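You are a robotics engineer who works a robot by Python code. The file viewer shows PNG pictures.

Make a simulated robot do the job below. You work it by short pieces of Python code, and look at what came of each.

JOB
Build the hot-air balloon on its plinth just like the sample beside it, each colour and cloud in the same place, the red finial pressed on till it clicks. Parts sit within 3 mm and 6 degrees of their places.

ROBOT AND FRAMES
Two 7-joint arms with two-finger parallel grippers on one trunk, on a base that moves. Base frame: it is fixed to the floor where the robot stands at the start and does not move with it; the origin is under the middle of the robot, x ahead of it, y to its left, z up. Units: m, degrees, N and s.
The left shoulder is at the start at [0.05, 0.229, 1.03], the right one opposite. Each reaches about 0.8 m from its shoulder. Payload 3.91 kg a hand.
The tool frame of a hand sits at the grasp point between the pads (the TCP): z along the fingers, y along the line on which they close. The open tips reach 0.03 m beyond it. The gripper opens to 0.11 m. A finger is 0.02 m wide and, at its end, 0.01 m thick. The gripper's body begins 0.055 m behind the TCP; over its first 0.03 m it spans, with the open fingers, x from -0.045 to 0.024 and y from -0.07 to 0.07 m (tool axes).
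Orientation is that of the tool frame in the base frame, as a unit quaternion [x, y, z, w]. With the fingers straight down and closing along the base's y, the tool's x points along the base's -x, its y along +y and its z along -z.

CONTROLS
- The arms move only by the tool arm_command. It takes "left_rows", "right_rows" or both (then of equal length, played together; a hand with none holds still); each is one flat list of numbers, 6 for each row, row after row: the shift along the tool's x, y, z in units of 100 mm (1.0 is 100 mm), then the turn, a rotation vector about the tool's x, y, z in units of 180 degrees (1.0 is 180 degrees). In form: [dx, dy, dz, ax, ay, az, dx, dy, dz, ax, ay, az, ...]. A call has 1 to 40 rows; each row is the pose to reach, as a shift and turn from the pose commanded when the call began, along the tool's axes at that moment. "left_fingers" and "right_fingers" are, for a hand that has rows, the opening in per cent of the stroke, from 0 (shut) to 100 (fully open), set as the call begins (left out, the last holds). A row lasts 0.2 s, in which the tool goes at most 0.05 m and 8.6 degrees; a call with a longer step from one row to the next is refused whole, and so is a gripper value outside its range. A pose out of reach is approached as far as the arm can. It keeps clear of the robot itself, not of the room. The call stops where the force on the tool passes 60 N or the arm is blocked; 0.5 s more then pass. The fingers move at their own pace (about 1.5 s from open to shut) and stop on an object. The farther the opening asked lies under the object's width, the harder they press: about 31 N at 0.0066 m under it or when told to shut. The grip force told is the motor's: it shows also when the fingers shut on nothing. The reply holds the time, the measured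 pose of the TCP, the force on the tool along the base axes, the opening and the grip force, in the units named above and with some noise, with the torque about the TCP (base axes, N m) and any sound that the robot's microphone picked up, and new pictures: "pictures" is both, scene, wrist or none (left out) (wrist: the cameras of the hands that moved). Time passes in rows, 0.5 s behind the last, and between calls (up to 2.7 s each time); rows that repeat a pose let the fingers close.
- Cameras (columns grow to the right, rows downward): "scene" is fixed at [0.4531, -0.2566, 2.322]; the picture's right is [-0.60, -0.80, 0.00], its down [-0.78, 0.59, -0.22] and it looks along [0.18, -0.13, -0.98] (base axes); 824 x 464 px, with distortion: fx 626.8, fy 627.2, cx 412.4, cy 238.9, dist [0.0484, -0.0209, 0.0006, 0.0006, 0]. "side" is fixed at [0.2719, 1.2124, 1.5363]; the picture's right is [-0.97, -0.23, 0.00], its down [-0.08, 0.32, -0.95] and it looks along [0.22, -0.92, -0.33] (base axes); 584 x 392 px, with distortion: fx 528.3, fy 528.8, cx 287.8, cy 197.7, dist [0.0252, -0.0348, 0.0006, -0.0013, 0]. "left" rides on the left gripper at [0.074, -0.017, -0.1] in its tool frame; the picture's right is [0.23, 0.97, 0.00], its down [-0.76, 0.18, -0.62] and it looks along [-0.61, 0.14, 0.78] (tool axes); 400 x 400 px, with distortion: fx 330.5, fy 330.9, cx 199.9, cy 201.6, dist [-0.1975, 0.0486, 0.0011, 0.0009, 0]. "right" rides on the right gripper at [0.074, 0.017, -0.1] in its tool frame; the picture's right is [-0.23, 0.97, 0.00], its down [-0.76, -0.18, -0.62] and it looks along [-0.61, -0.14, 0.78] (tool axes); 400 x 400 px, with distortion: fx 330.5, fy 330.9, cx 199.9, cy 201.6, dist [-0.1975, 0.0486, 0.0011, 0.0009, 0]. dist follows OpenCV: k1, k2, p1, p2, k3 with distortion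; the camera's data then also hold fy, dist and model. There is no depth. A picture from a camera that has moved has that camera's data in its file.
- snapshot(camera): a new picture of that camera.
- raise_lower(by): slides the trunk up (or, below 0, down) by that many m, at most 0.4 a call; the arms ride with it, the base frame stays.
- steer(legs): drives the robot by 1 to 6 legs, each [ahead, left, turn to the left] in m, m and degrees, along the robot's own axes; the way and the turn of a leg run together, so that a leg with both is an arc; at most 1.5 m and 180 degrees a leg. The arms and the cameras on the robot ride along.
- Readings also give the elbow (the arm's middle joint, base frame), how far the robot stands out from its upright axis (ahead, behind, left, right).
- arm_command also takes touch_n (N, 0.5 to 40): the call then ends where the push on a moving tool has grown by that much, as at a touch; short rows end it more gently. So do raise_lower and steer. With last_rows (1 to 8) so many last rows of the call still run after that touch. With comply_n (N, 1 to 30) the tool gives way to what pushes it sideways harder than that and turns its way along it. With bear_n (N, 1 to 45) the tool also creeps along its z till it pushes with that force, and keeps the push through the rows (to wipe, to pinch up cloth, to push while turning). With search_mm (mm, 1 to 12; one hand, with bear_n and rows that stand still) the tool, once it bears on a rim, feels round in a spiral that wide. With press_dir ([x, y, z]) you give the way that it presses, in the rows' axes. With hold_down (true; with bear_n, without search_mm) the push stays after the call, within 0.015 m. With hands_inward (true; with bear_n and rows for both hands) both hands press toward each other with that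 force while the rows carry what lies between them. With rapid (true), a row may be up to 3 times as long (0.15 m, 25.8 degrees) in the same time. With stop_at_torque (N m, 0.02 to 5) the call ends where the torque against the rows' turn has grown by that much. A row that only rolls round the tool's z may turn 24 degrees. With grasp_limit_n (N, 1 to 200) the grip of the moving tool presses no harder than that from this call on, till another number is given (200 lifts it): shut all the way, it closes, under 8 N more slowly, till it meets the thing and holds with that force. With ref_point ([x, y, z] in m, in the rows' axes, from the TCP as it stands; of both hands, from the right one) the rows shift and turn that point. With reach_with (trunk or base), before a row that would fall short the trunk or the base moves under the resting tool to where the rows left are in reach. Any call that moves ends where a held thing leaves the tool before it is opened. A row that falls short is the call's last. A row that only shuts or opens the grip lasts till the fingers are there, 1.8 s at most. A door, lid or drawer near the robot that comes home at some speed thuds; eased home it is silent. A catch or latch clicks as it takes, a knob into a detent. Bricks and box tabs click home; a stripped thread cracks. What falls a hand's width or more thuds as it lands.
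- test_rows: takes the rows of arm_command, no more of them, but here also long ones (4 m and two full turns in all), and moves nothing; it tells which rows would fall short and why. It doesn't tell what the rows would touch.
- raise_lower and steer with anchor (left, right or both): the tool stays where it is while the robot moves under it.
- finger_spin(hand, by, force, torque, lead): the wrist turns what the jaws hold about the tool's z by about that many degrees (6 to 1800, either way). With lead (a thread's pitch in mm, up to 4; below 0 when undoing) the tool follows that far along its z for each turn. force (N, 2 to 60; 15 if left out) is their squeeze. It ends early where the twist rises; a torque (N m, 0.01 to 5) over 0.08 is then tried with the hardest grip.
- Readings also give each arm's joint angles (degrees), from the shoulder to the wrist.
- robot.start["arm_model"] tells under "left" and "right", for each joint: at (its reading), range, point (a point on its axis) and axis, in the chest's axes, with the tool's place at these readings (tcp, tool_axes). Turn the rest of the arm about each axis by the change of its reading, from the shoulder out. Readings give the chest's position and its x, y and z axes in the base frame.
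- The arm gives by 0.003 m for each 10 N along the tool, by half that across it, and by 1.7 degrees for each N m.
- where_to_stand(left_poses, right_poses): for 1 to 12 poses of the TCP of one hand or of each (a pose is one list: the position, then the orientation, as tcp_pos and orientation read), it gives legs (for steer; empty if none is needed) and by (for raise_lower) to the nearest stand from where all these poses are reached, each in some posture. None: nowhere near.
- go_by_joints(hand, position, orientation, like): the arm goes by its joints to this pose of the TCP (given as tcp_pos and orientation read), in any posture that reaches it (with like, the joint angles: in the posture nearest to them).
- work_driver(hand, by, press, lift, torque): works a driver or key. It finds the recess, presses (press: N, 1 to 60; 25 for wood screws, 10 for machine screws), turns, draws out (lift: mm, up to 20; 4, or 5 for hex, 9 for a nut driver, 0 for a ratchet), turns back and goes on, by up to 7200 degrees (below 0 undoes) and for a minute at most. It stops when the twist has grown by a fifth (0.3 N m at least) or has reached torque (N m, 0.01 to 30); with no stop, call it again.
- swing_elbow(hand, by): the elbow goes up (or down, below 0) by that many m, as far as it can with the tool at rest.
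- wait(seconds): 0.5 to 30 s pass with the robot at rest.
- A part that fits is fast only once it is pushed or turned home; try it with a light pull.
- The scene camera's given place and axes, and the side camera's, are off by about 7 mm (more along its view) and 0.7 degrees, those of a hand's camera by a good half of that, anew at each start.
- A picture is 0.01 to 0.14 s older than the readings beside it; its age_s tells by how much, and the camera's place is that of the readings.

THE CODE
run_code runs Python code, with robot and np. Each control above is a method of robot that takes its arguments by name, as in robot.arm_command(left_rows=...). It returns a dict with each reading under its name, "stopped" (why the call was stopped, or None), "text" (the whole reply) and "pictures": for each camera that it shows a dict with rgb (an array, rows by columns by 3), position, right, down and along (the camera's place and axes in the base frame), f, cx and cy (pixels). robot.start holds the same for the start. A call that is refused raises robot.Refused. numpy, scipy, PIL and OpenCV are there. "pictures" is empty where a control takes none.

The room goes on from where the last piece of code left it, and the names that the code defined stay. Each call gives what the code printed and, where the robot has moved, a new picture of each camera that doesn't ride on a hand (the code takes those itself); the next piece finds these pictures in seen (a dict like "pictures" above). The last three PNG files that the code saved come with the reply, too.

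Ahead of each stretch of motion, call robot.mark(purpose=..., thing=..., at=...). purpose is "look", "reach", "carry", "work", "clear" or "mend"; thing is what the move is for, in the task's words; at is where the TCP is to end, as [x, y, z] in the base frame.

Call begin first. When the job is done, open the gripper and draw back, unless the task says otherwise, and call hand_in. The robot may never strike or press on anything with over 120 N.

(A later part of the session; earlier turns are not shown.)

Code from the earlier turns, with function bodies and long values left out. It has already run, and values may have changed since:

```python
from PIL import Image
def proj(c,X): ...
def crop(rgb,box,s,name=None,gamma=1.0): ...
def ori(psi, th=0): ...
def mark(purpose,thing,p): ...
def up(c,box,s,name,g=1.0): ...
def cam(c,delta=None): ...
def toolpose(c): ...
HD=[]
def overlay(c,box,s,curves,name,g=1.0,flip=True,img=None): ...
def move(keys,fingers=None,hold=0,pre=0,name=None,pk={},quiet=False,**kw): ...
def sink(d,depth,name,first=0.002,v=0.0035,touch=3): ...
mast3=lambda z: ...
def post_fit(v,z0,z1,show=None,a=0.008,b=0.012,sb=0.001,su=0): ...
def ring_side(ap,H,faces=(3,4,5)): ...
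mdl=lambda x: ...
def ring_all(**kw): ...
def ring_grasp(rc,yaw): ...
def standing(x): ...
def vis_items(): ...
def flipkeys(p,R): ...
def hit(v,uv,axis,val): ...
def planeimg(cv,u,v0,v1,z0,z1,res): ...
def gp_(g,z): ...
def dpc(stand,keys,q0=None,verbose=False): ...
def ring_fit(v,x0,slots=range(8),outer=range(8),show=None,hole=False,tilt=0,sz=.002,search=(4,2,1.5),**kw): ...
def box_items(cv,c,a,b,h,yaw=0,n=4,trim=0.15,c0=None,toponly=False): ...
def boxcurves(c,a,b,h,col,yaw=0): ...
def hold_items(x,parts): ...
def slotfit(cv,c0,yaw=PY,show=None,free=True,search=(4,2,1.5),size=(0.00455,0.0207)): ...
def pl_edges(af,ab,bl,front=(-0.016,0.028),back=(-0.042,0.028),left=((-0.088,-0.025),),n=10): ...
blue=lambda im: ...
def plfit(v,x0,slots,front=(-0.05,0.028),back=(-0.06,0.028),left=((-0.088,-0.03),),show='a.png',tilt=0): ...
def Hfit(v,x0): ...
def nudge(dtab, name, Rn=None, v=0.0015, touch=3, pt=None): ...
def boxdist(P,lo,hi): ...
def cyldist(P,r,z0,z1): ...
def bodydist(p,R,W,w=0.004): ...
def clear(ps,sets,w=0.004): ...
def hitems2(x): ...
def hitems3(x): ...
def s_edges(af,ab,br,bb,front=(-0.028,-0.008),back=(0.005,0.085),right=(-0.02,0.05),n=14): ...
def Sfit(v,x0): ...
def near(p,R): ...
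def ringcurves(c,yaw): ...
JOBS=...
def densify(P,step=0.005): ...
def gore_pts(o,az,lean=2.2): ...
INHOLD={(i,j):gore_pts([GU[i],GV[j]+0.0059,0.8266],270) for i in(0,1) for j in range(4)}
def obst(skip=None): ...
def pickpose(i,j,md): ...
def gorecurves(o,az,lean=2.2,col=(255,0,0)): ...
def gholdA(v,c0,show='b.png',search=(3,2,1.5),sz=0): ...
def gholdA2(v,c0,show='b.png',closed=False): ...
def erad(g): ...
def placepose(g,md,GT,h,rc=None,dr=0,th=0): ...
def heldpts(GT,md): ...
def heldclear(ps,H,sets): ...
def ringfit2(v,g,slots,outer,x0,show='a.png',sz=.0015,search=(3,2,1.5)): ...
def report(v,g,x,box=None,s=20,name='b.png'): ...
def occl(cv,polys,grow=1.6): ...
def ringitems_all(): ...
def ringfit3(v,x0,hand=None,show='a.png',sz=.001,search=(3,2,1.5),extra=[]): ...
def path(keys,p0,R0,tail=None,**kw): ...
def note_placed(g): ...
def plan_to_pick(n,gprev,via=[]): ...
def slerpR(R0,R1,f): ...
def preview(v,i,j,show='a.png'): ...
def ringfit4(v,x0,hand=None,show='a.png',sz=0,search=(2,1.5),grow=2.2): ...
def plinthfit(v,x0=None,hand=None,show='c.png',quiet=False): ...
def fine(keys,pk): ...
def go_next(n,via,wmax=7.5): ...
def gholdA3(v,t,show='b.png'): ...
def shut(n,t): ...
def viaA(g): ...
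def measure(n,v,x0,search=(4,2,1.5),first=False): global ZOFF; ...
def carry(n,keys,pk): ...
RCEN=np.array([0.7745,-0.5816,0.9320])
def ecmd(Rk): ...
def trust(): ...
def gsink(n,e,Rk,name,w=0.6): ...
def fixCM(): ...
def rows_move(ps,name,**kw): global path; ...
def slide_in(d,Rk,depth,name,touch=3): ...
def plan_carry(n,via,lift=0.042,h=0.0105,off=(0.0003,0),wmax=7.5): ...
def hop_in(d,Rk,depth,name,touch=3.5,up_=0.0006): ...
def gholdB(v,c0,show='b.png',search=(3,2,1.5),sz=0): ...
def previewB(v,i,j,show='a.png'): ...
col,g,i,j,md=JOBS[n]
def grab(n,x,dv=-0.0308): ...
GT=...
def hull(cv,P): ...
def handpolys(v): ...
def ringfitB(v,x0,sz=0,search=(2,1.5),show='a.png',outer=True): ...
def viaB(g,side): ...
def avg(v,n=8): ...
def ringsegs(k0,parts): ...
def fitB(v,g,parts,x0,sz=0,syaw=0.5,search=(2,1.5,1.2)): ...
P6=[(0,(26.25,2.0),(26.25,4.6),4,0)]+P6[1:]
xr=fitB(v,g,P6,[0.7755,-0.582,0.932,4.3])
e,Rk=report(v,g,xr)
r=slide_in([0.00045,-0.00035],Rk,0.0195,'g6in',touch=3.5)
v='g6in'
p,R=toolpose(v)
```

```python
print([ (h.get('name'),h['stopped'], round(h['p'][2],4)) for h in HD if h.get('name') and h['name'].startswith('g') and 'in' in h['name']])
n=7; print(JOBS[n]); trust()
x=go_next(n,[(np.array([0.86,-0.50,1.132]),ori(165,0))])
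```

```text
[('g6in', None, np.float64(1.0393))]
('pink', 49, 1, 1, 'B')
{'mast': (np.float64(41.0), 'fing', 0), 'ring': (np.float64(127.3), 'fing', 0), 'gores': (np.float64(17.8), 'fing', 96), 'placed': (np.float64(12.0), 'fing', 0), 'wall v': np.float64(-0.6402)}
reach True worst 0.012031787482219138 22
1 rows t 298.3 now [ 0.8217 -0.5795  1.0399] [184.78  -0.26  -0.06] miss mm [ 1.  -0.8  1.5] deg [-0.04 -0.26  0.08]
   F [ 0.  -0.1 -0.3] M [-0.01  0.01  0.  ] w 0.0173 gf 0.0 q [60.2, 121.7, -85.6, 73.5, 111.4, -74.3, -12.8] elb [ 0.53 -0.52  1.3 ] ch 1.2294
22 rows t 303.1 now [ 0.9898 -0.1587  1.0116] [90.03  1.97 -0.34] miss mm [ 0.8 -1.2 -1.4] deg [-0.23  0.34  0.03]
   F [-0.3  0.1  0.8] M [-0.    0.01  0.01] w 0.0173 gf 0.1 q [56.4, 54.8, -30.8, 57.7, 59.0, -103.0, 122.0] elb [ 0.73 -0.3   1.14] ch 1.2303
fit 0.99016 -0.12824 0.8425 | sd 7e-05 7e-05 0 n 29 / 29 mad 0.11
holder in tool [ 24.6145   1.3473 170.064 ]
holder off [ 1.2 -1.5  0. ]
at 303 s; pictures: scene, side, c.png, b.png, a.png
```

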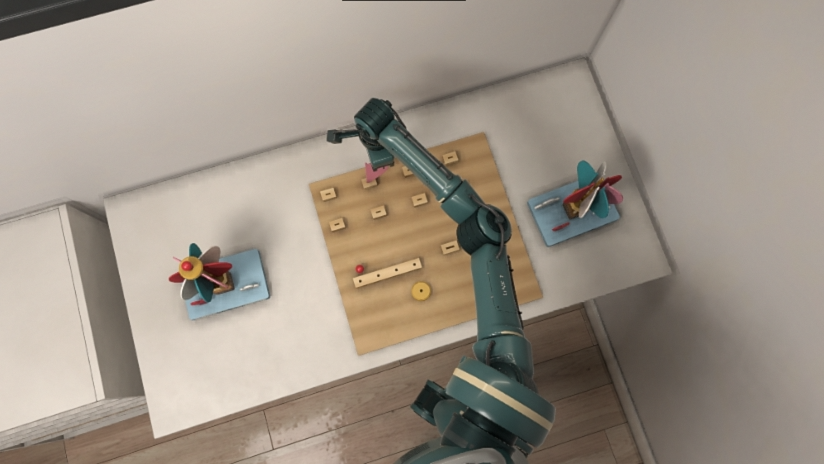

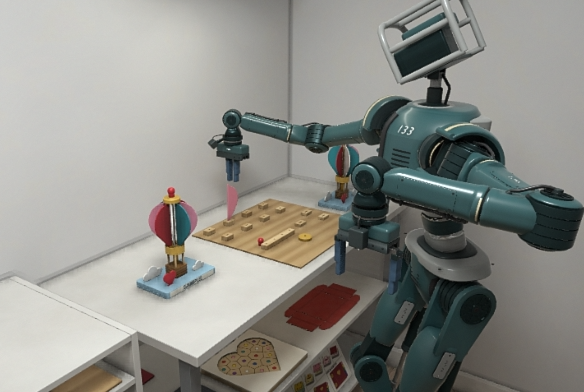

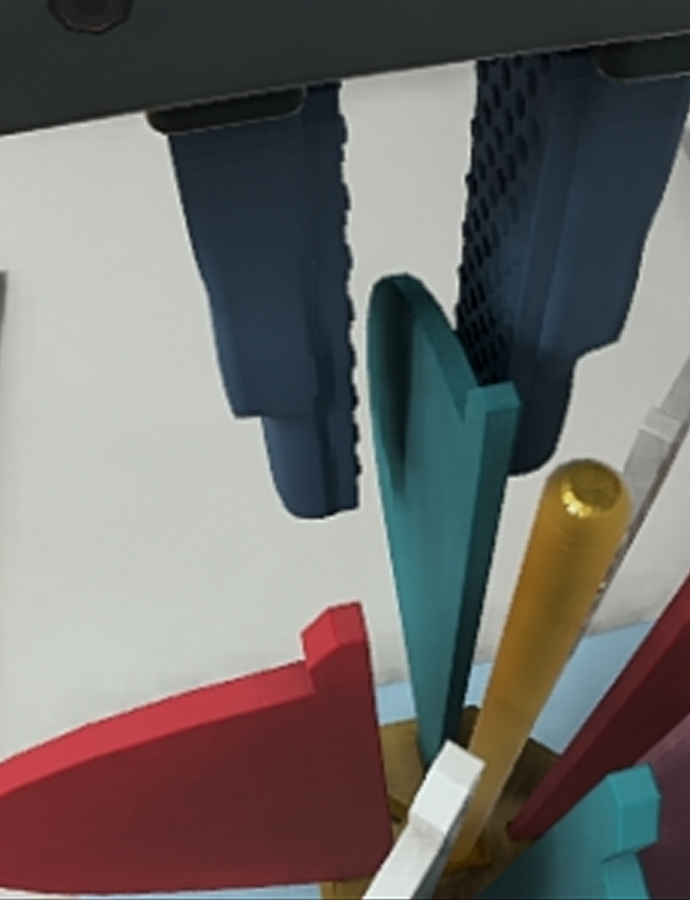

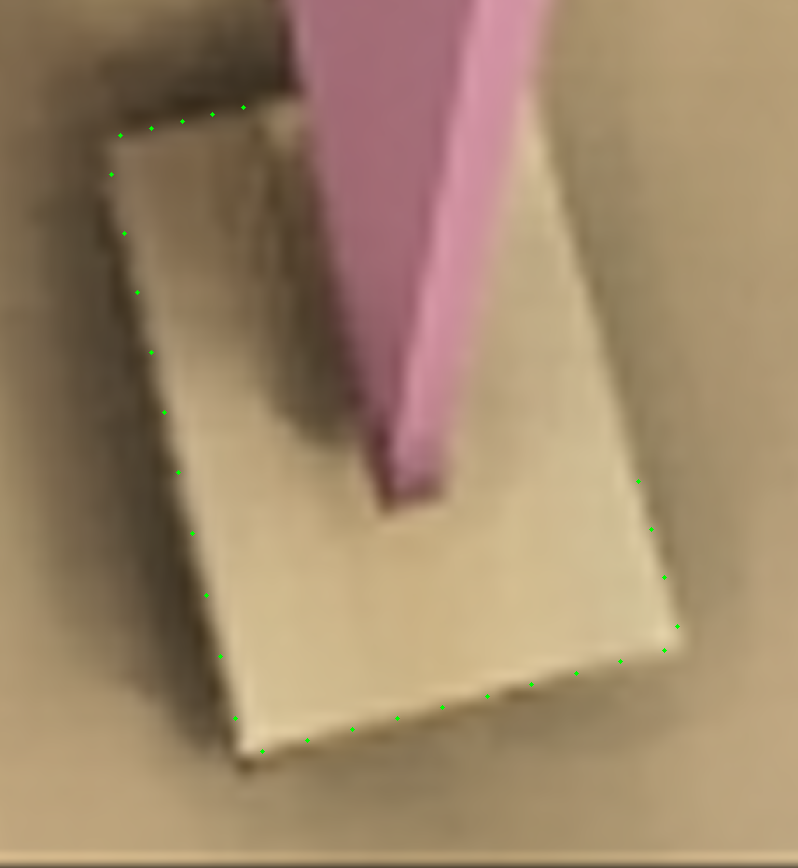

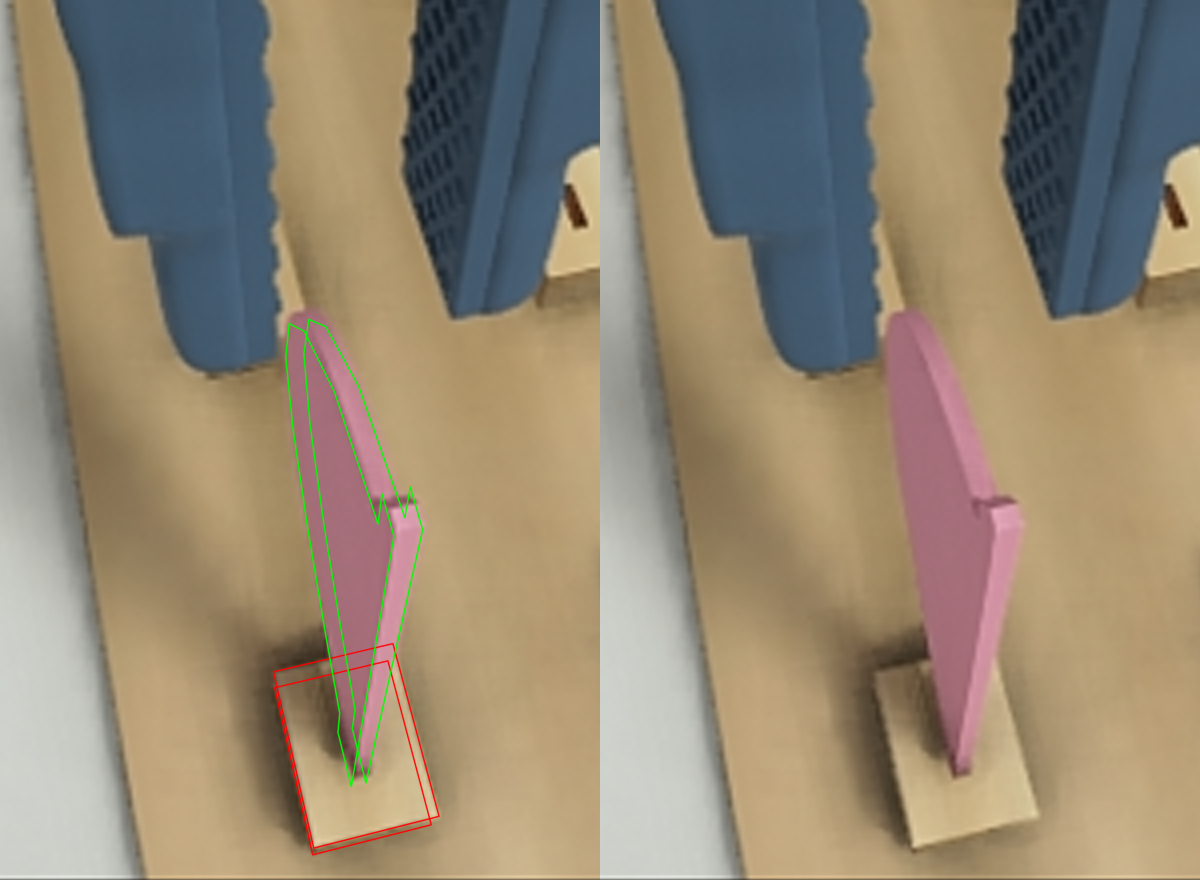

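```python
t=grab(n,x); print(t)
```

```text
10 rows t 306.3 now [ 0.991  -0.158   0.9491] [89.65  2.31  0.04] miss mm [0.9 1.1 0.1] deg [ 0.11 -0.04 -0.35]
   F [ 0.6  0.3 -0.1] M [-0.02  0.02  0.  ] w 0.0173 gf 0.1 q [50.1, 52.9, -30.2, 54.8, 58.4, -95.1, 120.8] elb [ 0.73 -0.3   1.12] ch 1.2303
fit 0.9899 -0.12681 0.8425 | sd 8e-05 6e-05 0 n 29 / 29 mad 0.19
holder in tool [ 26.8346  -1.3924 107.7638]
[ 0.0268 -0.0014  0.1078]
at 306 s; pictures: scene, side, b.png, a.png
```

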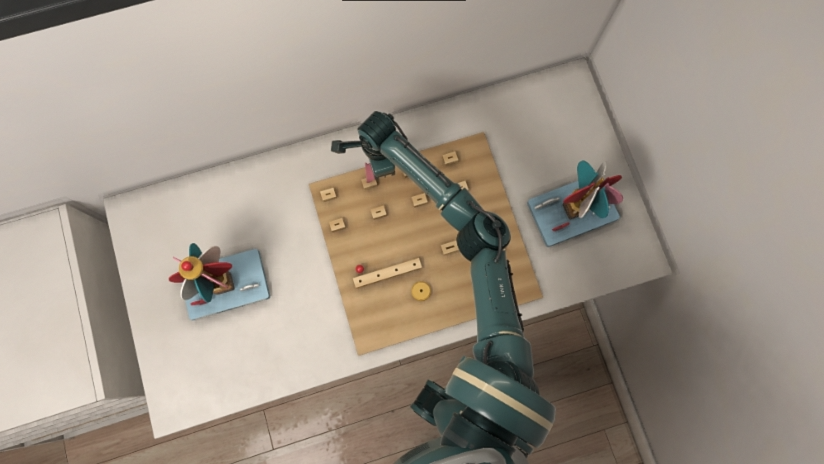

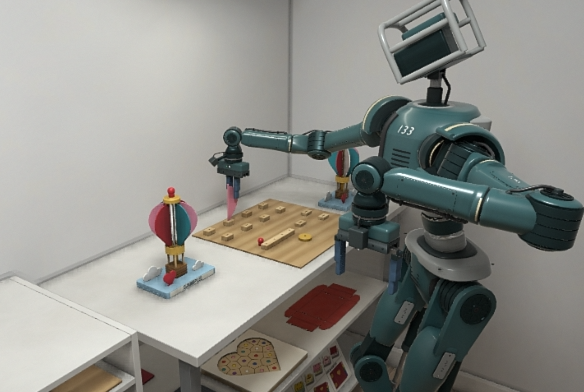

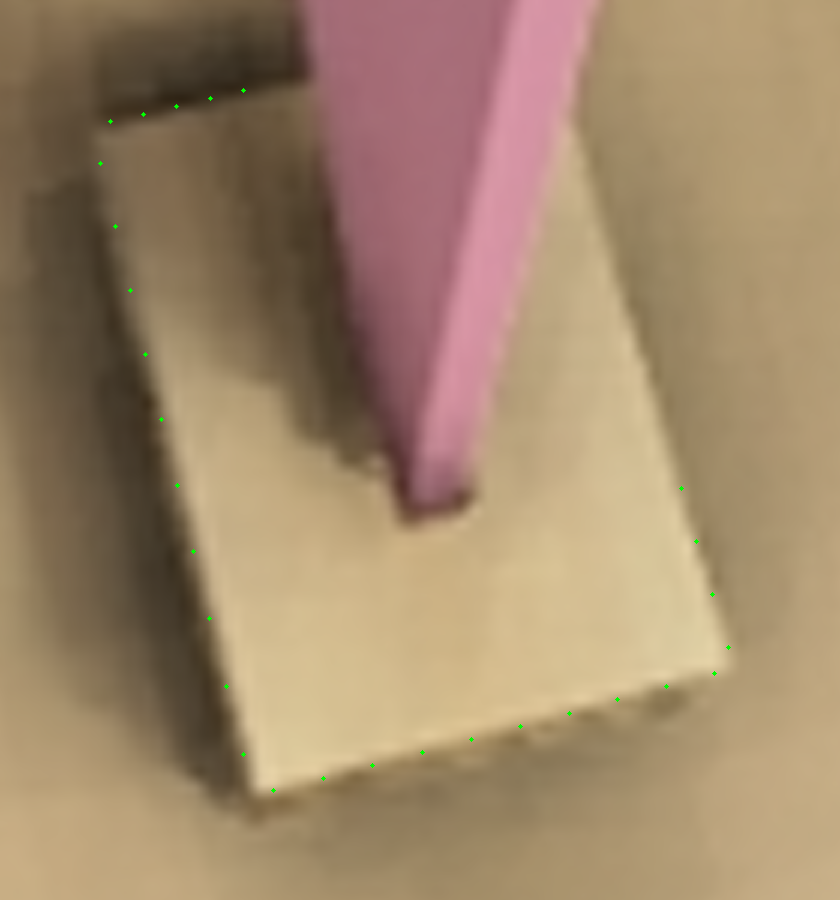

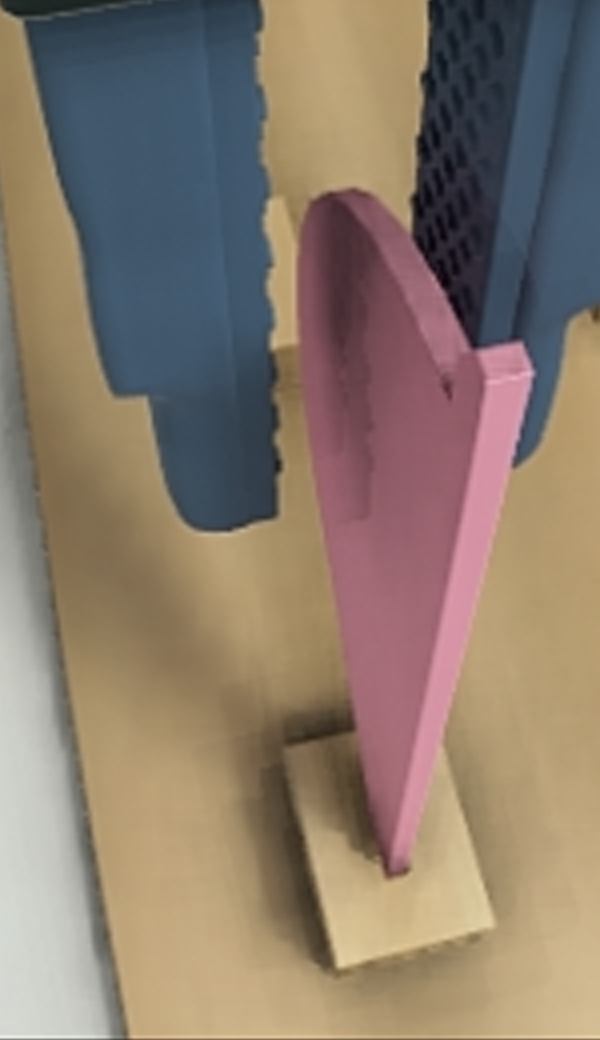

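```python
GT=shut(n,t); col,g,i,j,md=JOBS[n]; trust()
print(placepose(g,md,GT,0.0108)[0], viaB(g,0)[0])
hov,RH=placepose(g,md,GT,0.0108)
far=placepose(g,md,GT,0.040,dr=0.075)[0]
via=[(np.array([0.955,-0.33,1.06]),ori(160,0)),(far,ori(222,0)),viaB(g,0)]
keys,pk=plan_carry(n,via,off=(0.0002,0),h=0.0108)
```

```text
3 rows t 307.2 now [ 0.9883 -0.1588  0.9501] [89.51  2.23 -0.03] miss mm [-1.7 -0.9  1. ] deg [-0.08  0.07 -0.14]
   F [-0.7 -0.1 -0.4] M [-0.01  0.04 -0.01] w 0.002 gf 31.2 q [49.9, 53.0, -30.1, 55.2, 58.4, -95.2, 121.0] elb [ 0.72 -0.31  1.12] ch 1.2303
fit 0.98825 -0.12817 0.8425 | sd 6e-05 6e-05 0 n 29 / 29 mad 0.11
holder in tool [ 26.4379  -0.2926 108.7257]
GT [ 26.1079   0.     124.7257]
[ 0.8024 -0.5487  1.0675] [ 0.8127 -0.5365  1.0827]
{'mast': (np.float64(34.2), 'fing', 125), 'ring': (np.float64(98.9), 'fing', 145), 'placed': (np.float64(12.1), 'fing', 145), 'wall v': np.float64(-0.6214)}
held {'mast': (11.9, 127, 146), 'ring': (4.7, 145, 146), 'placed': (9.1, 134, 146)}
29 rows: every row is in reach
[[-0.0, 0.0, 4.3], [-0.0, 0.0, 17.1], [-0.3, -1.8, 38.2], [-3.7, -19.7, 49.9]] [[39.2, 46.3, 25.8], [20.4, 24.1, 18.9], [7.4, 8.7, 11.9], [1.0, 1.1, 4.0], [0.0, 0.0, 0.0], [0.0, 0.0, -2.0]]
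at 307 s; pictures: scene, side, b.png, c.png
```

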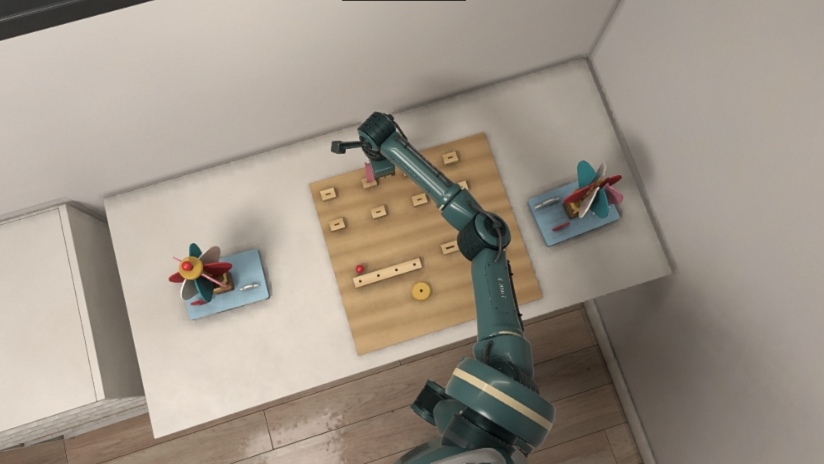

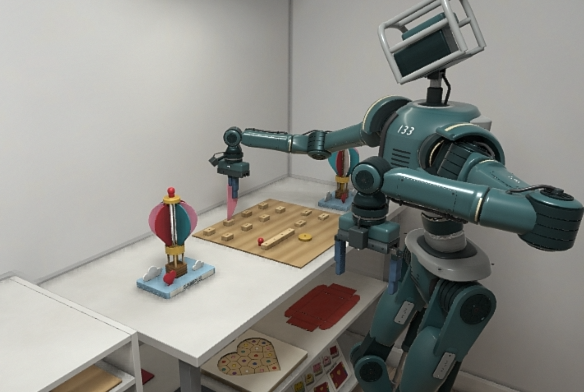

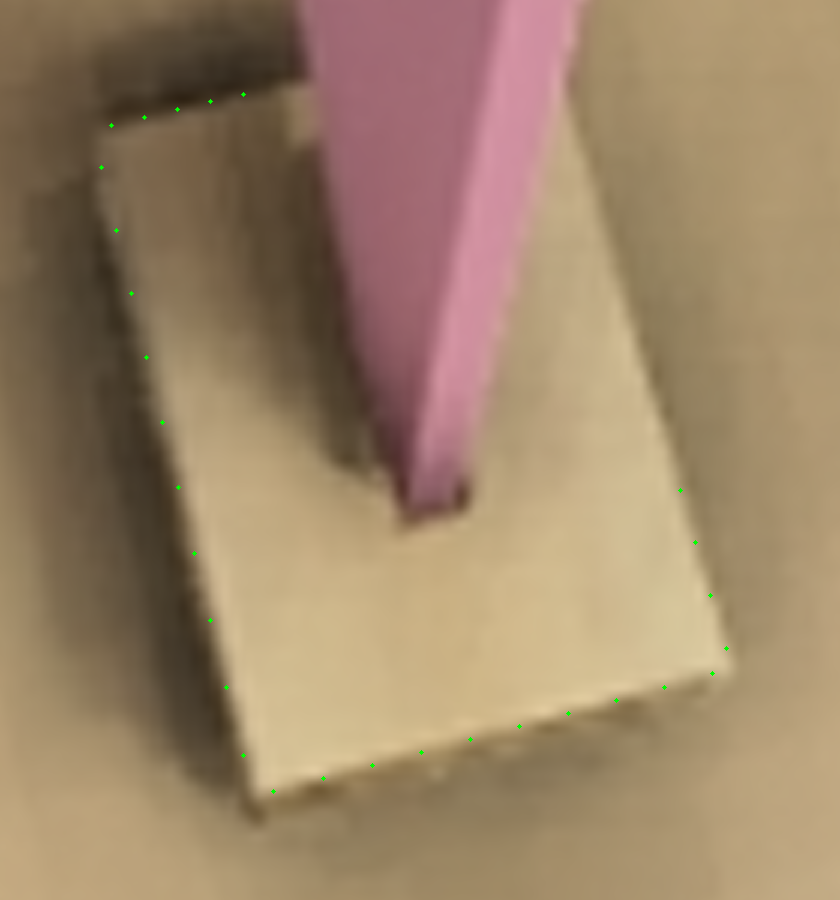

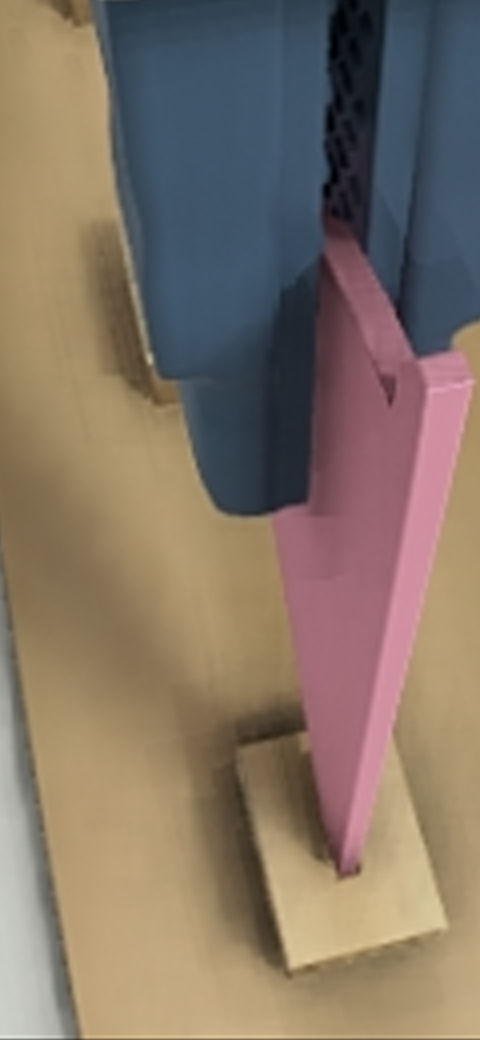

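```python
mark('carry','pink gore',placepose(g,md,GT,-0.018)[0])
r=move(keys,name='g7hov',pk=pk)
v='g7hov'; avg(v)
xr=np.r_[RCEN,4.3]; e,Rk=report(v,g,xr); print(ecmd(Rk)*1000)
cv=cam(v); c=proj(cv,np.array([RCEN+erad(g)*0.01]))[0]; bx=(int(c[0])-45,int(c[1])-40,int(c[0])+45,int(c[1])+40)
o=overlay(cv,bx,9,ringcurves(RCEN,4.3),None)
Image.fromarray(np.hstack([o,crop(cv['rgb'],bx,9)[::-1,::-1]])).save('a.png')
```

```text
29 rows t 313.3 now [ 0.8019 -0.548   1.0619] [229.63  -0.01  -0.12] miss mm [-0.6  0.6  0.8] deg [-0.07 -0.1  -0.07]
   F [-1.  -0.4 -1.2] M [ 0.   -0.01 -0.02] w 0.002 gf 31.0 q [53.7, 127.6, -81.1, 84.2, 114.2, -72.5, -52.5] elb [ 0.52 -0.52  1.33] ch 1.23
tab - slot (radial, tangential, height) [0.24 0.73 5.12] yaw err 0.33 lean out -0.01 side 0.12
[0.3333 0.0621 4.2722]
at 313 s; pictures: scene, side, b.png, a.png
```

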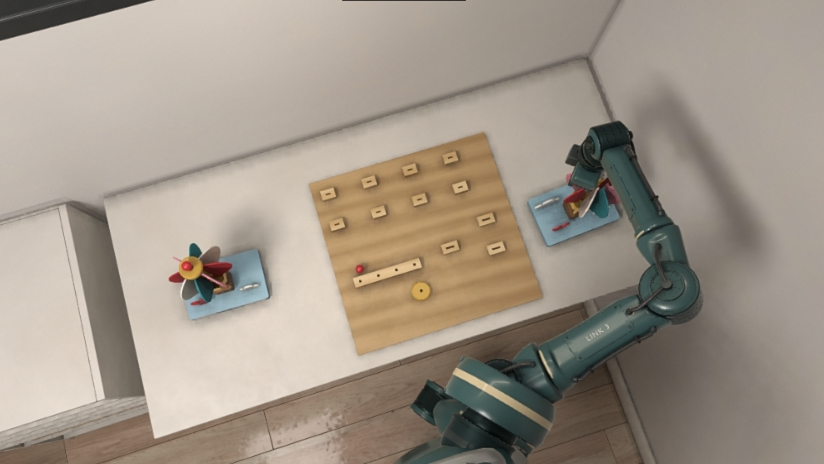

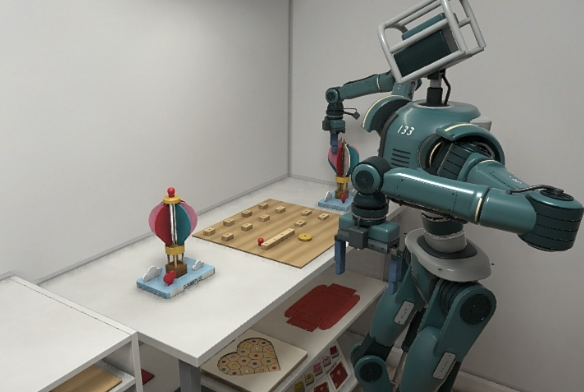

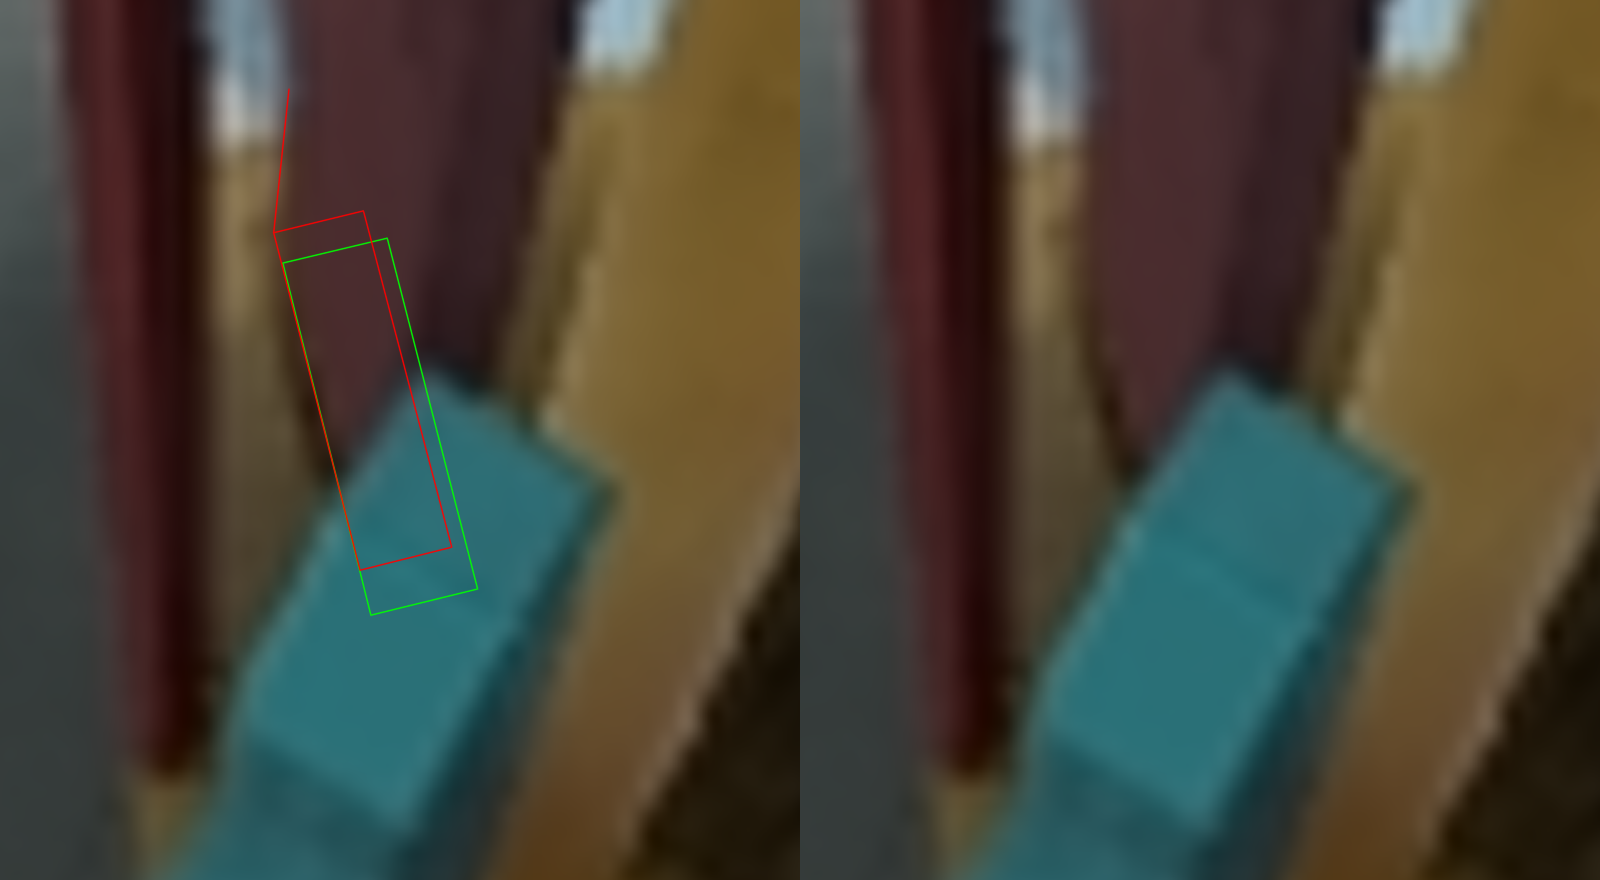

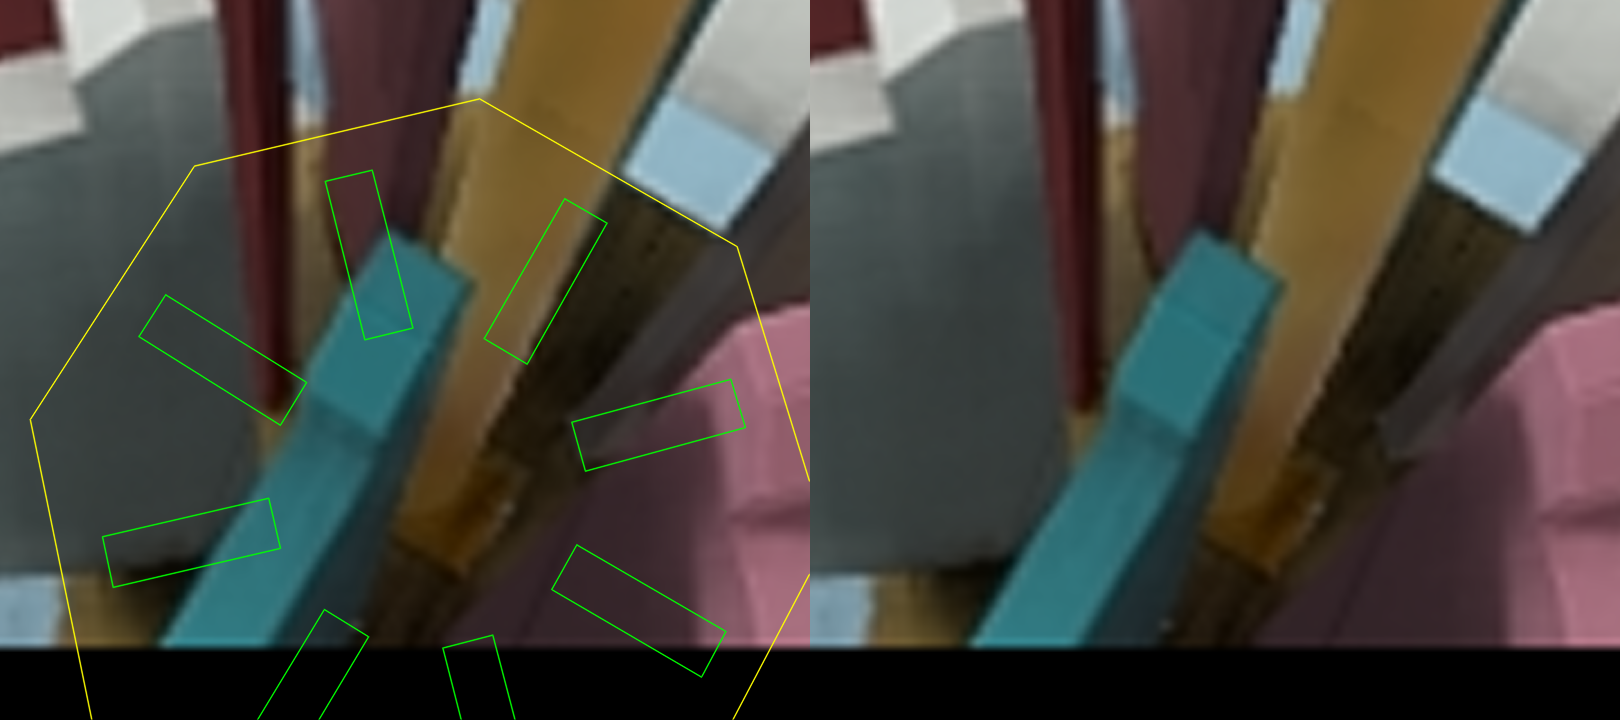

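```python
P7=[(0,(26.25,1.6),(26.25,2.6),2,0),(0,(26.25,-9.6),(26.25,-10.2),2,0),(-1,(26.25,-2),(26.25,-8),5,0),(2,(26.25,-1.5),(26.25,2.2),4,0),(0,(21.5,1.78),(16,1.78),5,-1)]
for PP in (P7[:4],P7):
    xr=fitB(v,g,PP,np.r_[RCEN,4.3],search=(2.5,1.5,1.2)); e,Rk=report(v,g,xr)
```

```text
fit 0.77469 -0.58057 0.932 4.2822 | sd 0.0001 0.0004 0 0.5 n 10 / 13 mad 0.24
tab - slot (radial, tangential, height) [-0.67  0.21  5.12] yaw err 0.35 lean out -0.01 side 0.12
fit 0.77478 -0.58082 0.932 2.8509 | sd 8e-05 0.0002 0 0.6 n 14 / 18 mad 0.13
tab - slot (radial, tangential, height) [-0.55  0.86  5.12] yaw err 1.78 lean out -0.02 side 0.12
at 313 s; pictures: a.png, b.png
```

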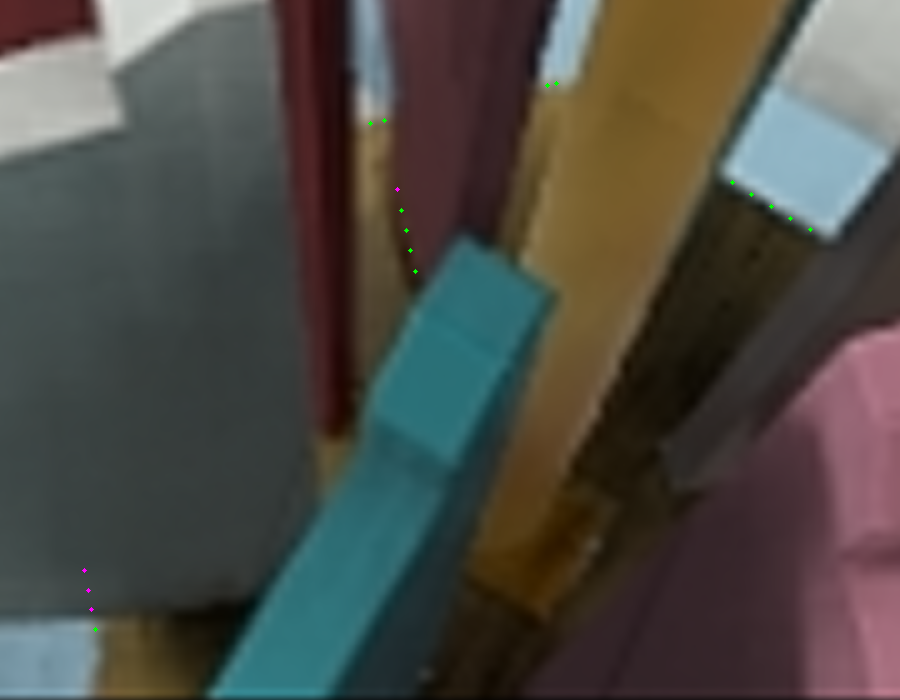

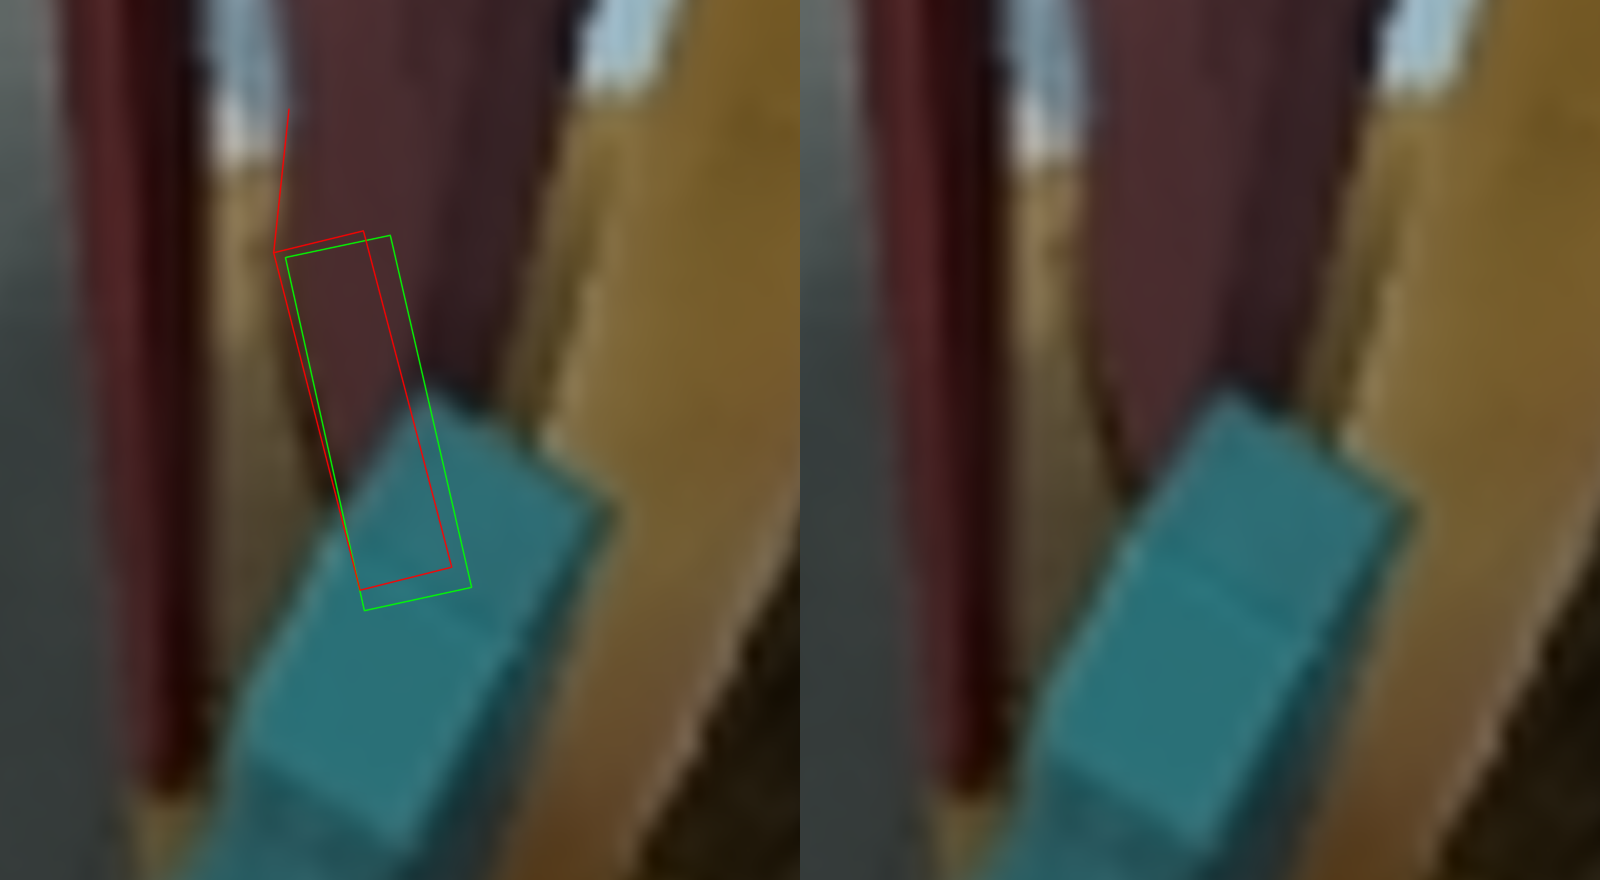

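```python
xr=fitB(v,g,P7[:4]+[(0,(21.0,1.78),(16,1.78),5,1)],np.r_[RCEN,4.3],search=(2.5,1.5,1.2)); e,Rk=report(v,g,xr)
pe,Re=placepose(g,md,GT,-0.018)
for w in (0.003,0.012,0.017): clear([(pe,Re)],obst(),w)
d=Rk@np.array([0.0004,0.0000,0])
r=sink(d,0.0233,'g7in',first=0.003,v=0.0028,touch=3.5)
if r['stopped']: fixCM()
v='g7in'; avg(v)
p,R=toolpose(v); print('tab height',((p+R@GT)[2]-0.932)*1000, ecmd(Rk)*1000)
up(cam(v),(60,0,330,300),3,'a.png')
```

```text
fit 0.77463 -0.58039 0.932 4.443 | sd 0.0001 0.0002 0 0.4 n 15 / 18 mad 0.19
tab - slot (radial, tangential, height) [-0.76  0.    5.12] yaw err 0.19 lean out -0.01 side 0.12
{'mast': (np.float64(23.8), 'rail', 0), 'ring': (np.float64(76.7), 'fing', 0), 'placed': (np.float64(12.1), 'fing', 0), 'wall v': np.float64(-0.6215)}
{'mast': (np.float64(23.8), 'rail', 0), 'ring': (np.float64(76.7), 'fing', 0), 'placed': (np.float64(9.1), 'fing', 0), 'wall v': np.float64(-0.6215)}
{'mast': (np.float64(23.8), 'rail', 0), 'ring': (np.float64(76.8), 'fing', 0), 'placed': (np.float64(7.1), 'fing', 0), 'wall v': np.float64(-0.6215)}
10 rows t 314.8 now [ 0.8025 -0.5472  1.0561] [229.71  -0.08  -0.06] miss mm [ 0.4  0.5 17.6] deg [0.09 0.01 0.08]
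   F [-0.4 -0.4  0.7] M [-0.03  0.02  0.  ] w 0.002 gf 31.5 q [54.0, 127.2, -81.9, 84.4, 114.0, -71.6, -52.2] elb [ 0.52 -0.52  1.33] ch 1.2299
    ["stopped in row 5 (right hand): the force on the tool changed by as much as was asked; the commanded pose now lies on the row's line, as far along as the tool got"]
tab height -0.6424806053416665 [ 0.7321  0.0314 -1.4664]
at 315 s; pictures: scene, side, b.png, a.png
```

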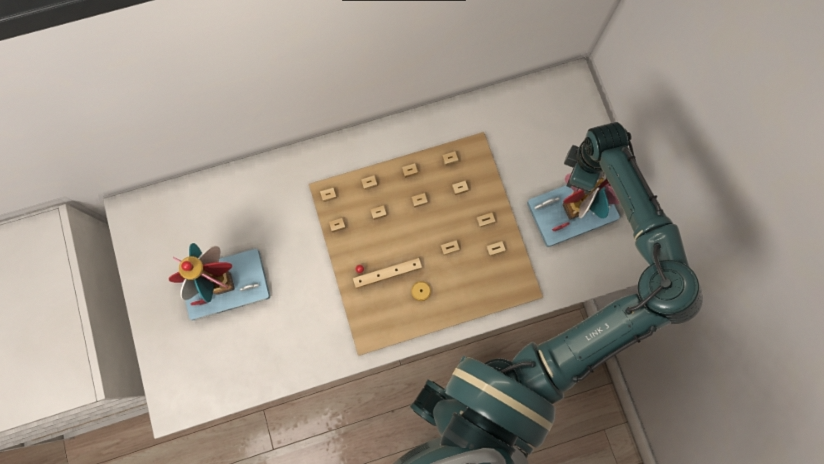

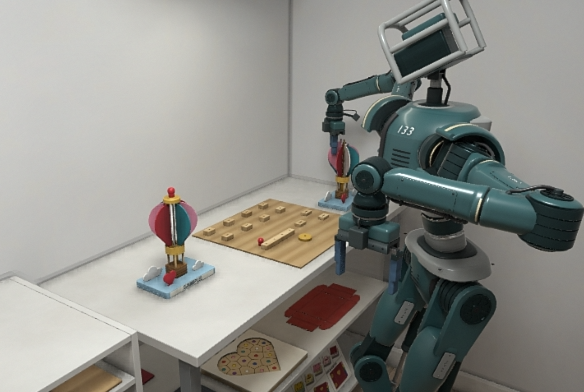

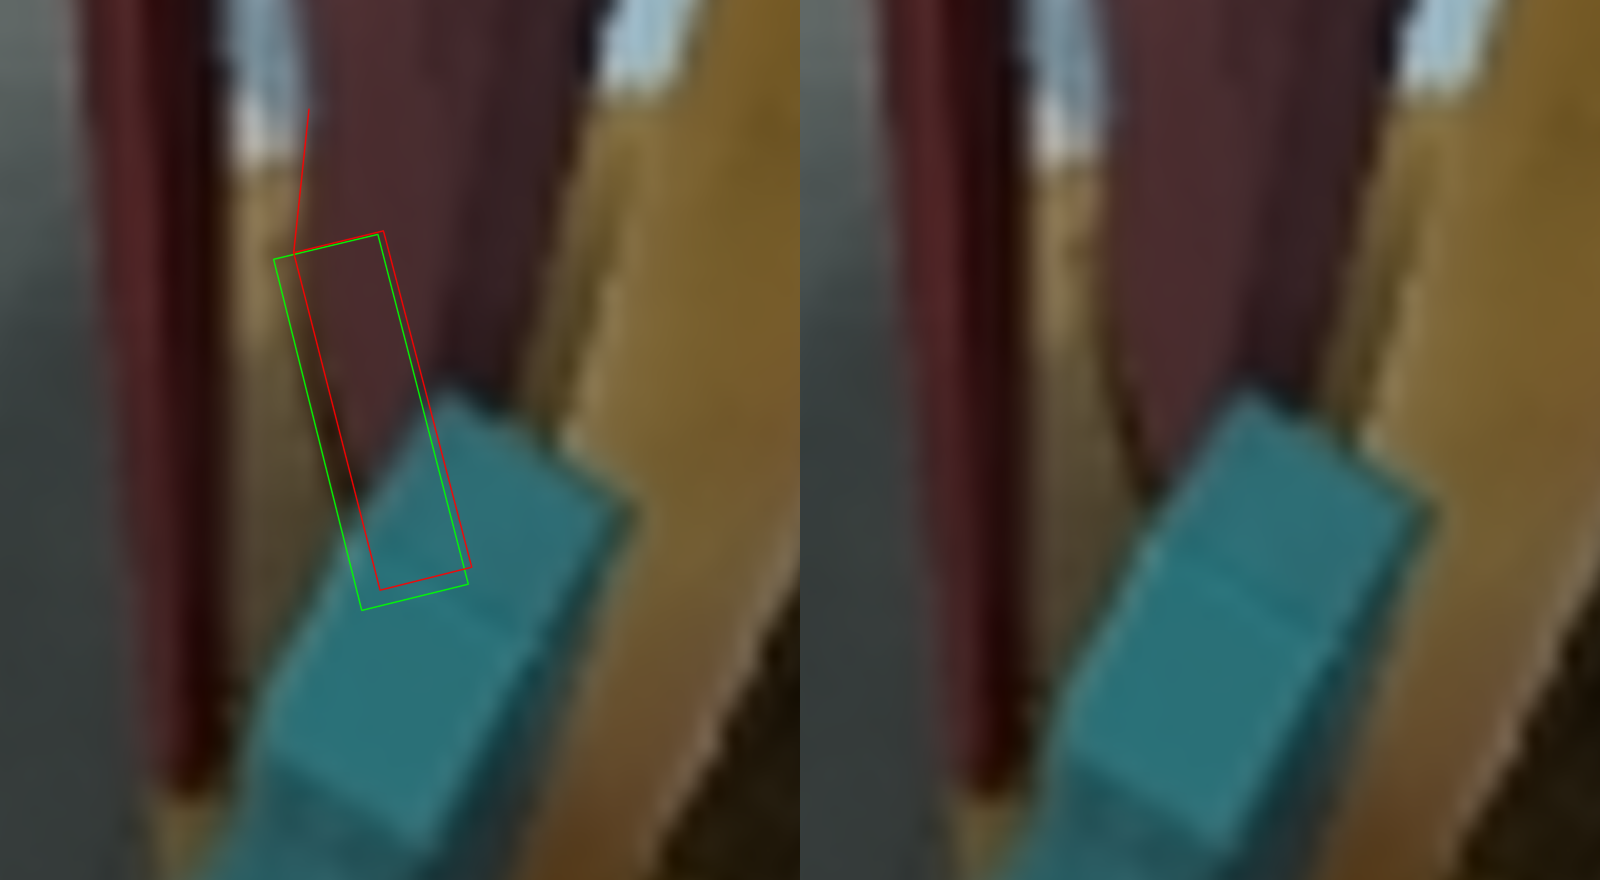

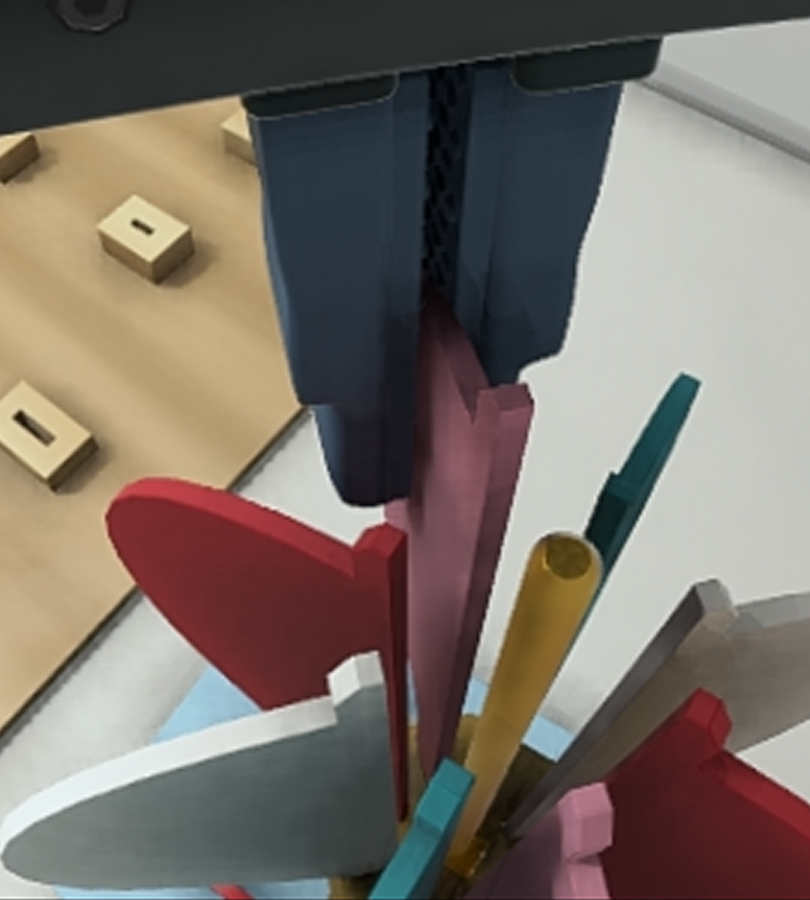

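```python
P7b=[(0,(26.25,1.6),(26.25,2.6),2,0),(0,(26.25,-9.2),(26.25,-9.8),2,0),(-1,(26.25,-2),(26.25,-7),5,0),(0,(21.0,1.78),(17.5,1.78),4,1)]
xr=fitB(v,g,P7b,np.r_[0.7746,-0.5806,0.932,4.3],search=(2.5,1.5,1.2)); e,Rk=report(v,g,xr)
```

```text
fit 0.77439 -0.58015 0.932 4.4472 | sd 0.0001 0.0003 0 0.5 n 10 / 13 mad 0.11
tab - slot (radial, tangential, height) [ 0.41 -0.19 -0.64] yaw err 0.26 lean out -0.08 side 0.06
at 315 s; pictures: a.png, b.png
```

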